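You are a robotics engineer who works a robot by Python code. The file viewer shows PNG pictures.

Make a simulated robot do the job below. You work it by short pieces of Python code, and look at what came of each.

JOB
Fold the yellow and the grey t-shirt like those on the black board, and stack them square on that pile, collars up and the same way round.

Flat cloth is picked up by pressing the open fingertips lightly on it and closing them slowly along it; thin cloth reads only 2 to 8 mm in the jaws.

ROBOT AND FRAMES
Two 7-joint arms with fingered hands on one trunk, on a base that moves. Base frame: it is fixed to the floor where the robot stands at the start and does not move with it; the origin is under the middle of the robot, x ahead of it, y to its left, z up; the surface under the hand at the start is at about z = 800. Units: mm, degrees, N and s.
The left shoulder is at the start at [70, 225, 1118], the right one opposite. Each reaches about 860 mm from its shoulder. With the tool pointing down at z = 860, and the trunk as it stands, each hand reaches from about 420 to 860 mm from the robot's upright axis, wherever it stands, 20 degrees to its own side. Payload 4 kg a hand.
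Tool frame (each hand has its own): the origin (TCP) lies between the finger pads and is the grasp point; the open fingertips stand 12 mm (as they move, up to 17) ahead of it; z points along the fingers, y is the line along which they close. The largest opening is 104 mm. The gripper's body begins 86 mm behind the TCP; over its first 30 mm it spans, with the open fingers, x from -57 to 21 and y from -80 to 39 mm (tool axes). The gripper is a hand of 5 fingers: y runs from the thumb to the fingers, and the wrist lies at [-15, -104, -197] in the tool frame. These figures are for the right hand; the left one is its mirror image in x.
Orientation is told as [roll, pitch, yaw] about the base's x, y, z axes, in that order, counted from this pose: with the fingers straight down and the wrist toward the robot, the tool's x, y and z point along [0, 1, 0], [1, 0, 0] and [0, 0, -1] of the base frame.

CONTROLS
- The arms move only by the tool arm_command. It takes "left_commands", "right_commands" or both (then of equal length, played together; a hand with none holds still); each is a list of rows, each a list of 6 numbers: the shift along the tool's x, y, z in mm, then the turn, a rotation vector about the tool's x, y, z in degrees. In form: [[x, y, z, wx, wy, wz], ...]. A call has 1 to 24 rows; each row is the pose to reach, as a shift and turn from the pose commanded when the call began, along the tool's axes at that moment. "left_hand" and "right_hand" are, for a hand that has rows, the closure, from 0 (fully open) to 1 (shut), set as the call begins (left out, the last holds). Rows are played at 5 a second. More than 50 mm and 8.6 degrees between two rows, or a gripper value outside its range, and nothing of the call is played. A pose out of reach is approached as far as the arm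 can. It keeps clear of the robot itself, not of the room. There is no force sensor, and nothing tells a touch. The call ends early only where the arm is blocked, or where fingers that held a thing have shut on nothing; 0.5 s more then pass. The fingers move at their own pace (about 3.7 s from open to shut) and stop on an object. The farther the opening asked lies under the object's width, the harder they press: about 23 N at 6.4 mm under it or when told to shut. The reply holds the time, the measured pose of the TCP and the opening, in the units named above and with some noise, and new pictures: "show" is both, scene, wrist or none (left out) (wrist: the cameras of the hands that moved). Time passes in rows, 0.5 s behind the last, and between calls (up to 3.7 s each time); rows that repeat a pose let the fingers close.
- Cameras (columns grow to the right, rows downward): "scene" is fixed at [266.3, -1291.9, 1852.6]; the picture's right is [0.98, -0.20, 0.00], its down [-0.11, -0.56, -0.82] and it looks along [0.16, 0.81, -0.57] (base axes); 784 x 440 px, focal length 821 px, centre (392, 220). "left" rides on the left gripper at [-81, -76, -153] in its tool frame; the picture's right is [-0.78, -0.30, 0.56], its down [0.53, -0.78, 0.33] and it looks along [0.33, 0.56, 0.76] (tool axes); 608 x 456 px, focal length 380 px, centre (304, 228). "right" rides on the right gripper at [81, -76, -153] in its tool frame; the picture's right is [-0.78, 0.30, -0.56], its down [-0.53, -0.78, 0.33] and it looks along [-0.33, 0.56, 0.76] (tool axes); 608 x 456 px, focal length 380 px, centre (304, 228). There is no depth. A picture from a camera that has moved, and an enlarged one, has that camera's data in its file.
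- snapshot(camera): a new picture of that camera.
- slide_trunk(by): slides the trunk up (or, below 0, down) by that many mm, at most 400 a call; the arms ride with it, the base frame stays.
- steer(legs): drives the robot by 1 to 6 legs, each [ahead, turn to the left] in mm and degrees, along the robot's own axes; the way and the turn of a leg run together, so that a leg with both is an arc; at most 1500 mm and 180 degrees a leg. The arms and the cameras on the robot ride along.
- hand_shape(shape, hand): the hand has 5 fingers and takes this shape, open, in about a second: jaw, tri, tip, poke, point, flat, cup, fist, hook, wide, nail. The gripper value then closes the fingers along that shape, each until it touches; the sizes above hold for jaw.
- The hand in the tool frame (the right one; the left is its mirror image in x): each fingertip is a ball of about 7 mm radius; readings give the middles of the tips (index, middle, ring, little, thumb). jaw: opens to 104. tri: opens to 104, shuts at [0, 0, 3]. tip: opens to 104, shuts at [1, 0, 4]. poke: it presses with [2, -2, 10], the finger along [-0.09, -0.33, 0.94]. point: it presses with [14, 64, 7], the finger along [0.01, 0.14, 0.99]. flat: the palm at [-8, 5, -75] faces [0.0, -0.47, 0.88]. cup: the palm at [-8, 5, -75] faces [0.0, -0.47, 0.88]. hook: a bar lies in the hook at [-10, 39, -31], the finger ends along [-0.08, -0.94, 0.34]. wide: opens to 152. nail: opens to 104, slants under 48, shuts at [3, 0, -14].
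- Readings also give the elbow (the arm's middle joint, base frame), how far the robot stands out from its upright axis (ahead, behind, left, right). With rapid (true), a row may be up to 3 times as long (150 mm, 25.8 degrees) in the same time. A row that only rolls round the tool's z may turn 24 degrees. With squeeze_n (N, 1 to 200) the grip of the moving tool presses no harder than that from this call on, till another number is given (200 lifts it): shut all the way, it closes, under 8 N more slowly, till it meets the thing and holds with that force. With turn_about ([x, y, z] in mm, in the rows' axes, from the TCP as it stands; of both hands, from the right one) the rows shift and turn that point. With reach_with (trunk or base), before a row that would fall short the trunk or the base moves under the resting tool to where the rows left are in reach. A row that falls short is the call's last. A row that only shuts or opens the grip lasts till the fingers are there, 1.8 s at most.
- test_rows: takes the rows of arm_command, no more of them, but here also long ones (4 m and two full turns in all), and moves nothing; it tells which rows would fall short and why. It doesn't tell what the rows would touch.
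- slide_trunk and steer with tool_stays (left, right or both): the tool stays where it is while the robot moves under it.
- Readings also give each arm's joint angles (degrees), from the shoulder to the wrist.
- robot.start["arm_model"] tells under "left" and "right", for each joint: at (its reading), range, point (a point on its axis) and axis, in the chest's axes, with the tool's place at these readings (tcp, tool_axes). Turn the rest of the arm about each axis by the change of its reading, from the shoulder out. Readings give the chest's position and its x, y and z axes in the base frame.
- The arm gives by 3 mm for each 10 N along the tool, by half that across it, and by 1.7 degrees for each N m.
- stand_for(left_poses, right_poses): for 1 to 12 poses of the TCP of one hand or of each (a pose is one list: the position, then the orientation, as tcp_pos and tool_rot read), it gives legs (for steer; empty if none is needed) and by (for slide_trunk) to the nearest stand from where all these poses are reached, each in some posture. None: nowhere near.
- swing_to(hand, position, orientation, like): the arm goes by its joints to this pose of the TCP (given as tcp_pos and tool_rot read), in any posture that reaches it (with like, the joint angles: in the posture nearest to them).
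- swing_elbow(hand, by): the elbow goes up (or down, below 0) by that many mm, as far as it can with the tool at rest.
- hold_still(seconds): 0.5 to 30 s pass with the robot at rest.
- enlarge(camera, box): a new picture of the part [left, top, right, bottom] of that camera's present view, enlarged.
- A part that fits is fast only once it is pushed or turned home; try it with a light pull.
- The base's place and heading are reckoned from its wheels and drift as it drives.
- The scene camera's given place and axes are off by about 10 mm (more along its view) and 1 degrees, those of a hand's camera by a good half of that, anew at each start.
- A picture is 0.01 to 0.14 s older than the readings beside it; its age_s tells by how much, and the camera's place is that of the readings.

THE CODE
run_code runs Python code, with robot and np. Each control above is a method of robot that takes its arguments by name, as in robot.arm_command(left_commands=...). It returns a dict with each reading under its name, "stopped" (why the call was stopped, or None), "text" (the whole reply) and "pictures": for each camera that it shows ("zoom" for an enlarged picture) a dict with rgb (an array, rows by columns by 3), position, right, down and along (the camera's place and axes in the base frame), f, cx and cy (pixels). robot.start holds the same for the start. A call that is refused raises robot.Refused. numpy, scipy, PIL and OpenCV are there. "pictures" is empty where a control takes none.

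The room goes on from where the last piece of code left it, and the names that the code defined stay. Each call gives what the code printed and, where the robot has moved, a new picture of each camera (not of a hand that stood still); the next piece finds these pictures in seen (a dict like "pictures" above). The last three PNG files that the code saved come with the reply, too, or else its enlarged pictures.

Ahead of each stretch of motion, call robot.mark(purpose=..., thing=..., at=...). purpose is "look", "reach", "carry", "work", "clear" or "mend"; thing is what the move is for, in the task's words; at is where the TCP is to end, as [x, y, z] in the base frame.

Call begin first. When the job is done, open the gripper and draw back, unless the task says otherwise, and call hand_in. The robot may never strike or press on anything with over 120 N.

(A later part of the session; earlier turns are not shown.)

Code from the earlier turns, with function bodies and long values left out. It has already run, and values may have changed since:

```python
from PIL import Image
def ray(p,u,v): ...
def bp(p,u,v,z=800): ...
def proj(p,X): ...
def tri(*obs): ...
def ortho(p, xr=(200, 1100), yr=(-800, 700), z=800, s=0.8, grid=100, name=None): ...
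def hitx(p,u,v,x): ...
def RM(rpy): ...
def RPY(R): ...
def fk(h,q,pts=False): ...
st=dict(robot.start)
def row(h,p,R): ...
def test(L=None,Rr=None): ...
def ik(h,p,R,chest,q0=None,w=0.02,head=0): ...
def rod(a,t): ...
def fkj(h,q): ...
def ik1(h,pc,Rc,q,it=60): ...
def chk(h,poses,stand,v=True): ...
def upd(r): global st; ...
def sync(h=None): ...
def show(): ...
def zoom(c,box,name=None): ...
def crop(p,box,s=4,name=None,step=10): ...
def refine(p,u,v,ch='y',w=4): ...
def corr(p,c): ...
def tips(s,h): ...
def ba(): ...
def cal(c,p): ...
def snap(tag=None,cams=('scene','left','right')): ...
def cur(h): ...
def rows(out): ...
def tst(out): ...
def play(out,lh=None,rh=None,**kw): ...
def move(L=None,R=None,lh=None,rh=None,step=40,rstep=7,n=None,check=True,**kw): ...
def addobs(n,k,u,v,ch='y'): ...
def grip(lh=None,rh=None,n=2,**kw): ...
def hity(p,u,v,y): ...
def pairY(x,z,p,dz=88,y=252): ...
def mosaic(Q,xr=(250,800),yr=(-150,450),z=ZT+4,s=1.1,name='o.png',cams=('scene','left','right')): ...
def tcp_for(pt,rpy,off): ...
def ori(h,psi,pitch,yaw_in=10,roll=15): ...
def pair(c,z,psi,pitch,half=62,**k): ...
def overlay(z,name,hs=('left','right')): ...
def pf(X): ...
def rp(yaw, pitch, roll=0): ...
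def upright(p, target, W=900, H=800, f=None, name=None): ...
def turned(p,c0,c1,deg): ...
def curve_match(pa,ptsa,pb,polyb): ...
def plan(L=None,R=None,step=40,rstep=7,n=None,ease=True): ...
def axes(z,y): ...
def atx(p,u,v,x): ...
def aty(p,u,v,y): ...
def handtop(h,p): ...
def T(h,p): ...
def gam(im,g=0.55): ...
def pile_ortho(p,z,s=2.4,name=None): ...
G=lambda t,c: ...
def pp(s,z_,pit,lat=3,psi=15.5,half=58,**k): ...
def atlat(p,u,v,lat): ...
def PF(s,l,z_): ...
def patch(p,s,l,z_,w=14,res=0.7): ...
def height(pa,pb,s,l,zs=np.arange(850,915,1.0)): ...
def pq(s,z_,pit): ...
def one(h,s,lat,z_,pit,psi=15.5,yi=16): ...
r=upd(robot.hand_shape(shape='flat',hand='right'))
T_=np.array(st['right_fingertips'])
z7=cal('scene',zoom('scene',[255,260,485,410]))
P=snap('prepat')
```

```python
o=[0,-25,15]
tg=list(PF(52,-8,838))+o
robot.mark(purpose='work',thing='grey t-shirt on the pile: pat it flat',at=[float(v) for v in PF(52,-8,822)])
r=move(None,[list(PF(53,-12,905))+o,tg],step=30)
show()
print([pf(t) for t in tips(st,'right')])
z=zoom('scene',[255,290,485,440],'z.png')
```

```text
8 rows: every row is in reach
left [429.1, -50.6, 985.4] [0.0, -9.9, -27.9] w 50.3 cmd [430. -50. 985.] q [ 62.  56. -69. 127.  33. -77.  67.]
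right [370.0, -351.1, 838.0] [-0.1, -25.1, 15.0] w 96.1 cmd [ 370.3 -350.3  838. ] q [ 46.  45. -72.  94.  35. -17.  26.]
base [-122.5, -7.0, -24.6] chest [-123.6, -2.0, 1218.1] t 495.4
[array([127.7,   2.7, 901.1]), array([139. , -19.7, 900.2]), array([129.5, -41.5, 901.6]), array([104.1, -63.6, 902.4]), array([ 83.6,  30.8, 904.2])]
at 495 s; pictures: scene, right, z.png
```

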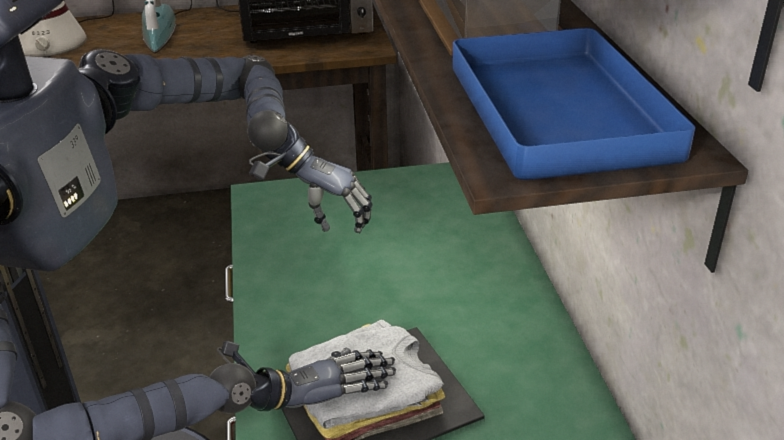

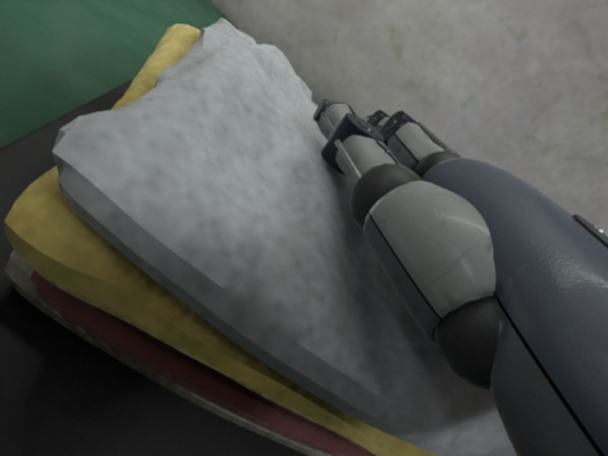

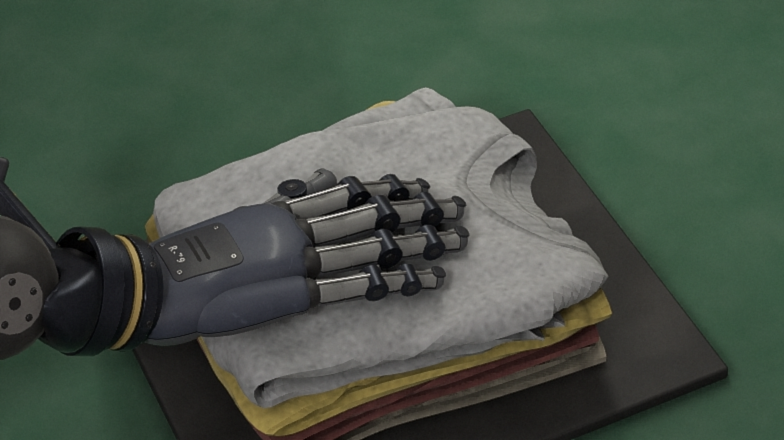

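```python
r=move(None,[list(PF(52,-8,818))+o],n=3,check=False)
show()
print([pf(t) for t in tips(st,'right')])
z=zoom('scene',[255,290,485,440],'z.png')
```

```text
left [429.0, -50.5, 985.5] [0.0, -10.0, -27.9] w 50.3 cmd [430. -50. 985.] q [ 62.  56. -69. 127.  33. -76.  67.]
right [370.6, -350.9, 819.2] [-0.1, -25.3, 15.0] w 96.1 cmd [ 370.3 -350.3  818. ] q [ 44.  43. -72.  91.  34. -14.  26.]
base [-122.5, -7.0, -24.6] chest [-124.0, -1.8, 1218.1] t 496.6
[array([128.1,   2.8, 882.5]), array([139.6, -19.5, 882.2]), array([129.8, -41.4, 883.6]), array([106. , -64.1, 884.8]), array([ 84. ,  30.8, 885.5])]
at 497 s; pictures: scene, right, z.png
```

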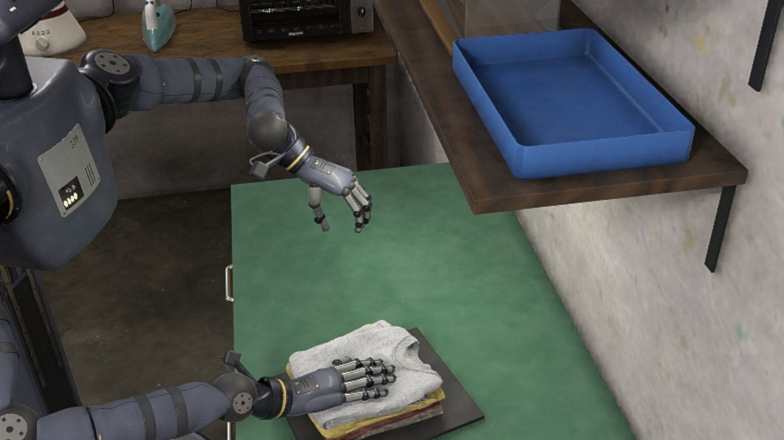

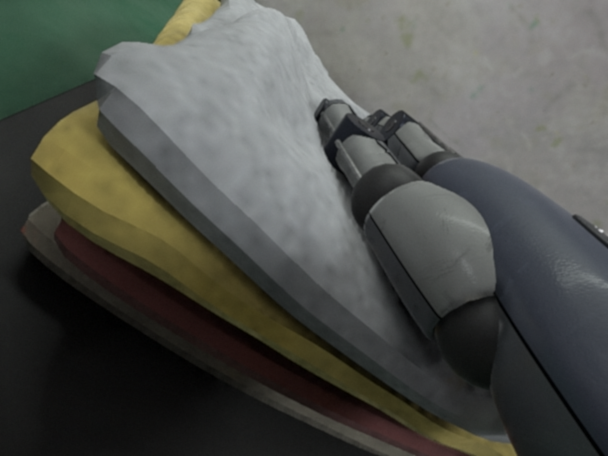

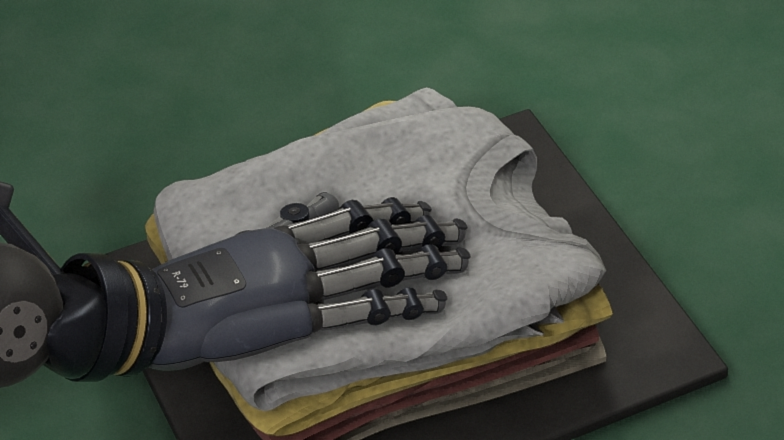

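```python
end=list(PF(10,-25,1010))+rp(16,-12,5)
robot.mark(purpose='clear',thing='grey t-shirt on the pile',at=[float(v) for v in end[:3]])
r=move(None,[list(PF(52,-8,850))+o,list(PF(50,-9,900))+o,end],step=32,rh=0)
show()
z=zoom('scene',[255,290,485,440],'z.png')
P=snap('postpat')
zs=cal('scene',z)
Image.fromarray(np.hstack([pile_ortho(zs,885),pile_ortho(P['right'],885)])).save('o.png')
```

```text
9 rows: every row is in reach
left [429.3, -50.7, 985.3] [0.0, -9.9, -27.9] w 50.3 cmd [430. -50. 985.] q [ 62.  56. -69. 127.  33. -77.  67.]
right [333.6, -378.3, 1010.4] [5.0, -12.1, 15.8] w 0.0 cmd [ 334.1 -377.6 1010. ] q [ 74.  55. -77. 105.  79. -44.  10.]
base [-122.5, -7.0, -24.6] chest [-123.7, -2.1, 1217.8] t 498.9
at 499 s; pictures: scene, right, z.png, o.png
```

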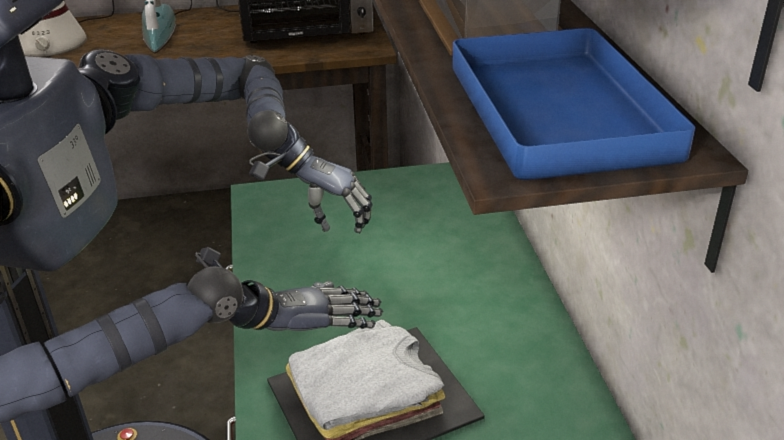

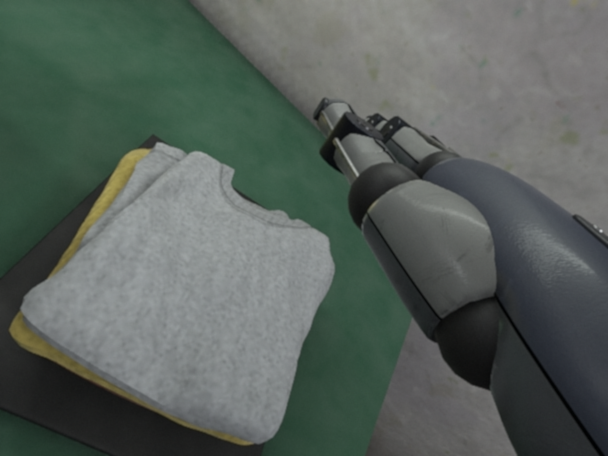

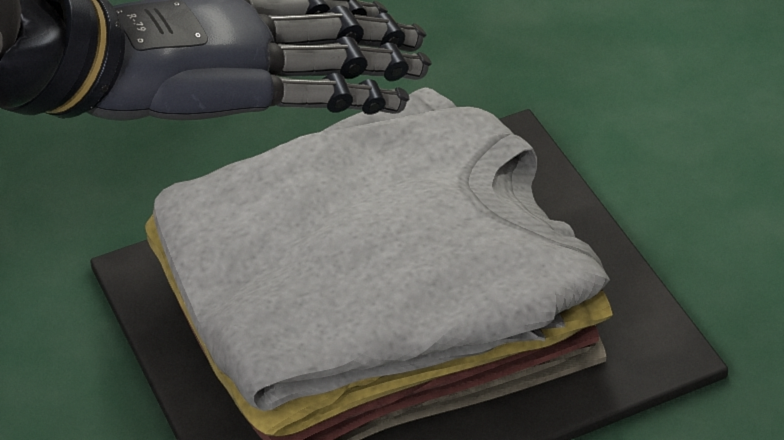

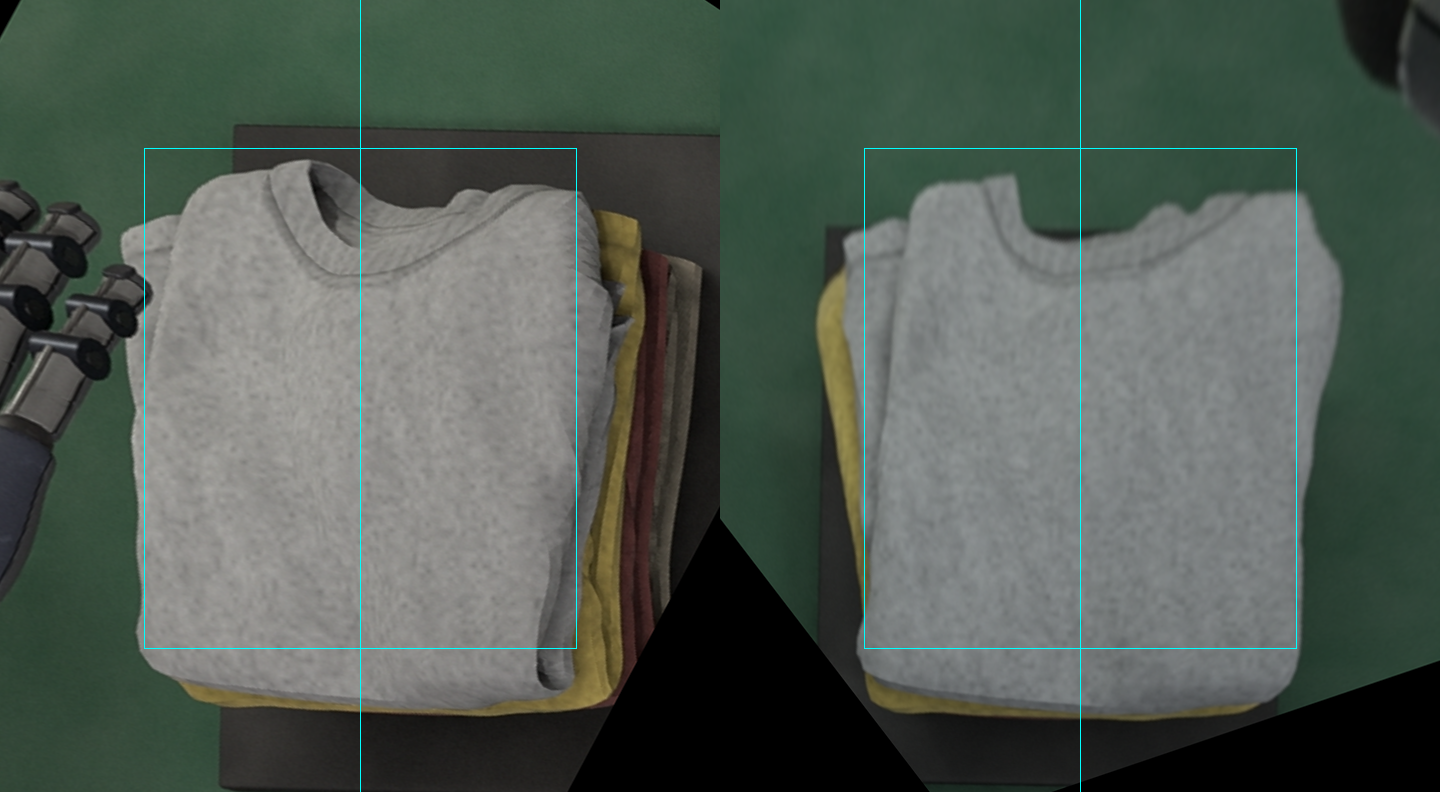

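```python
for s_ in (180,150,120,90,60,30,10):
    print(s_,[height(zs,P['right'],s_,l) for l in (60,30,0,-30,-60)])
z1=zoom('scene',[270,310,400,440],'z1.png')
z2=zoom('scene',[370,315,480,425],'z2.png')
z3=zoom('left',[400,0,608,250],'z3.png')
```

```text
180 [(889, 0.68), (867, 0.51), (881, 0.36), (891, 0.34), (885, 0.54)]
150 [(894, 0.5), (887, 0.75), (885, 0.35), (896, 0.73), (898, 0.65)]
120 [(906, 0.42), (889, 0.64), (899, 0.51), (899, 0.8), (899, 0.55)]
90 [(899, 0.58), (892, 0.73), (901, 0.47), (900, 0.87), (900, 0.77)]
60 [(898, 0.76), (892, 0.48), (870, 0.3), (899, 0.83), (899, 0.91)]
30 [(893, 0.74), (892, 0.77), (887, 0.6), (899, 0.72), (898, 0.92)]
10 [(890, 0.63), (888, 0.57), (885, 0.47), (899, 0.47), (899, 0.64)]
at 499 s; pictures: z1.png, z2.png, z3.png
```

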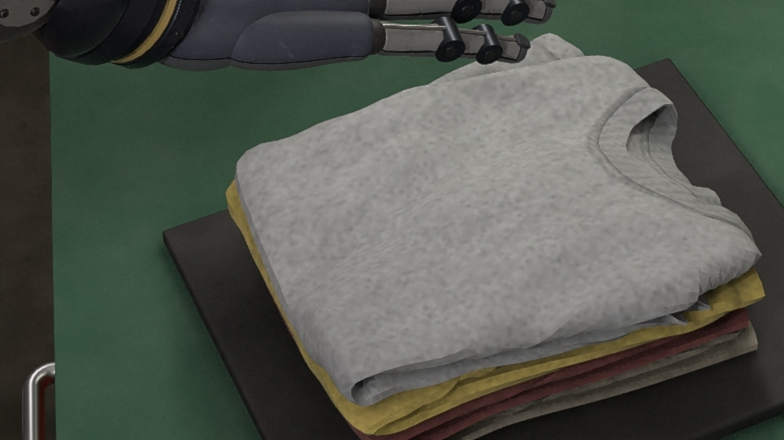

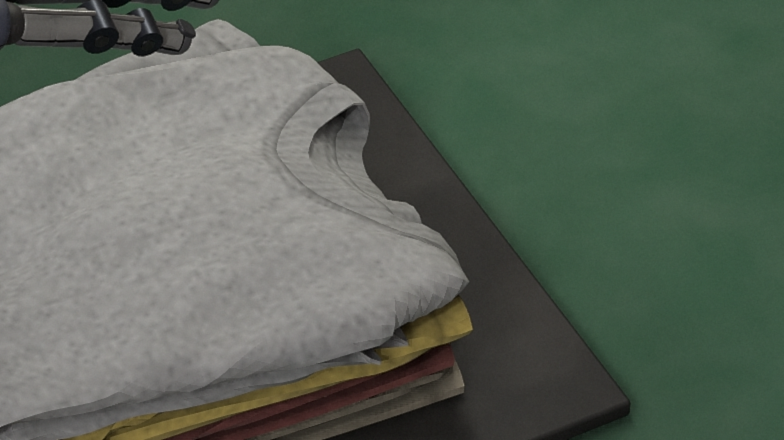

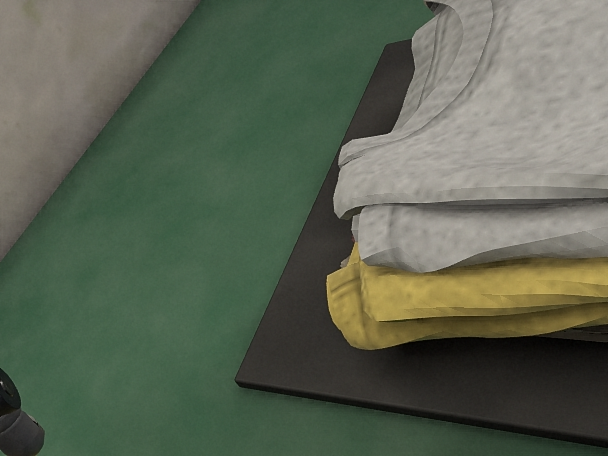

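```python
eR=list(PF(-50,-25,1050))+rp(14,-12,5)
eL=[385,-25,1020,0,-10,-28]
robot.mark(purpose='clear',thing='pile of t-shirts',at=[float(v) for v in eR[:3]])
r=move([eL],[eR],lh=0,rh=0,step=25)
if r is not None:
    upd(robot.hand_shape(shape='jaw',hand='right'))
show()
z=zoom('scene',[255,290,485,440],'z.png')
```

```text
5 rows: every row is in reach
left [384.7, -25.9, 1020.3] [0.0, -9.9, -27.9] w 98.8 cmd [ 385.  -25. 1020.] q [ 64.  61. -67. 138.  38. -83.  70.]
right [275.5, -393.8, 1049.4] [5.0, -11.9, 13.9] w 97.6 cmd [ 276.2 -393.1 1050. ] q [ 76.  66. -73. 116.  82. -47.  13.]
base [-122.5, -7.0, -24.6] chest [-123.7, -2.1, 1219.4] t 501.2
at 501 s; pictures: scene, right, left, z.png
```

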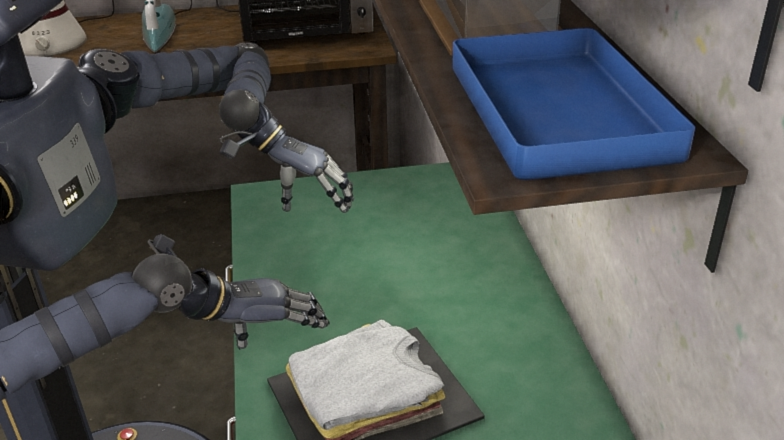

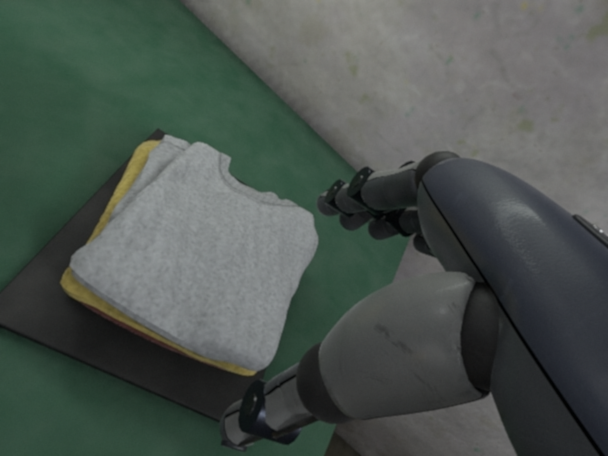

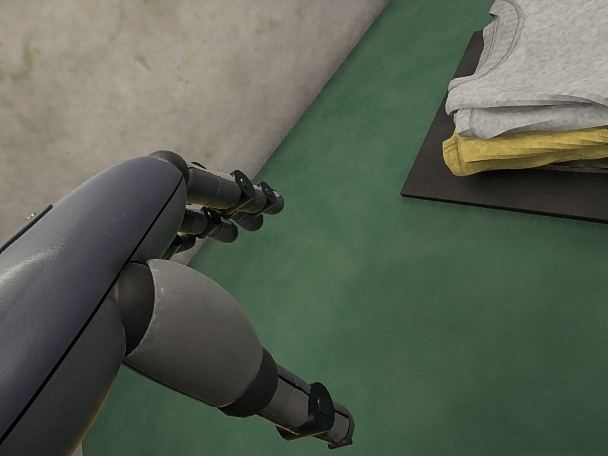

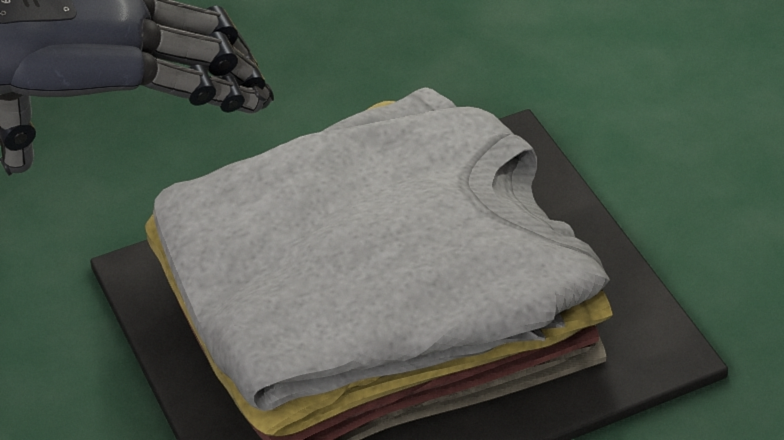

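Request:
hand_in()

```text
Handed in.
```

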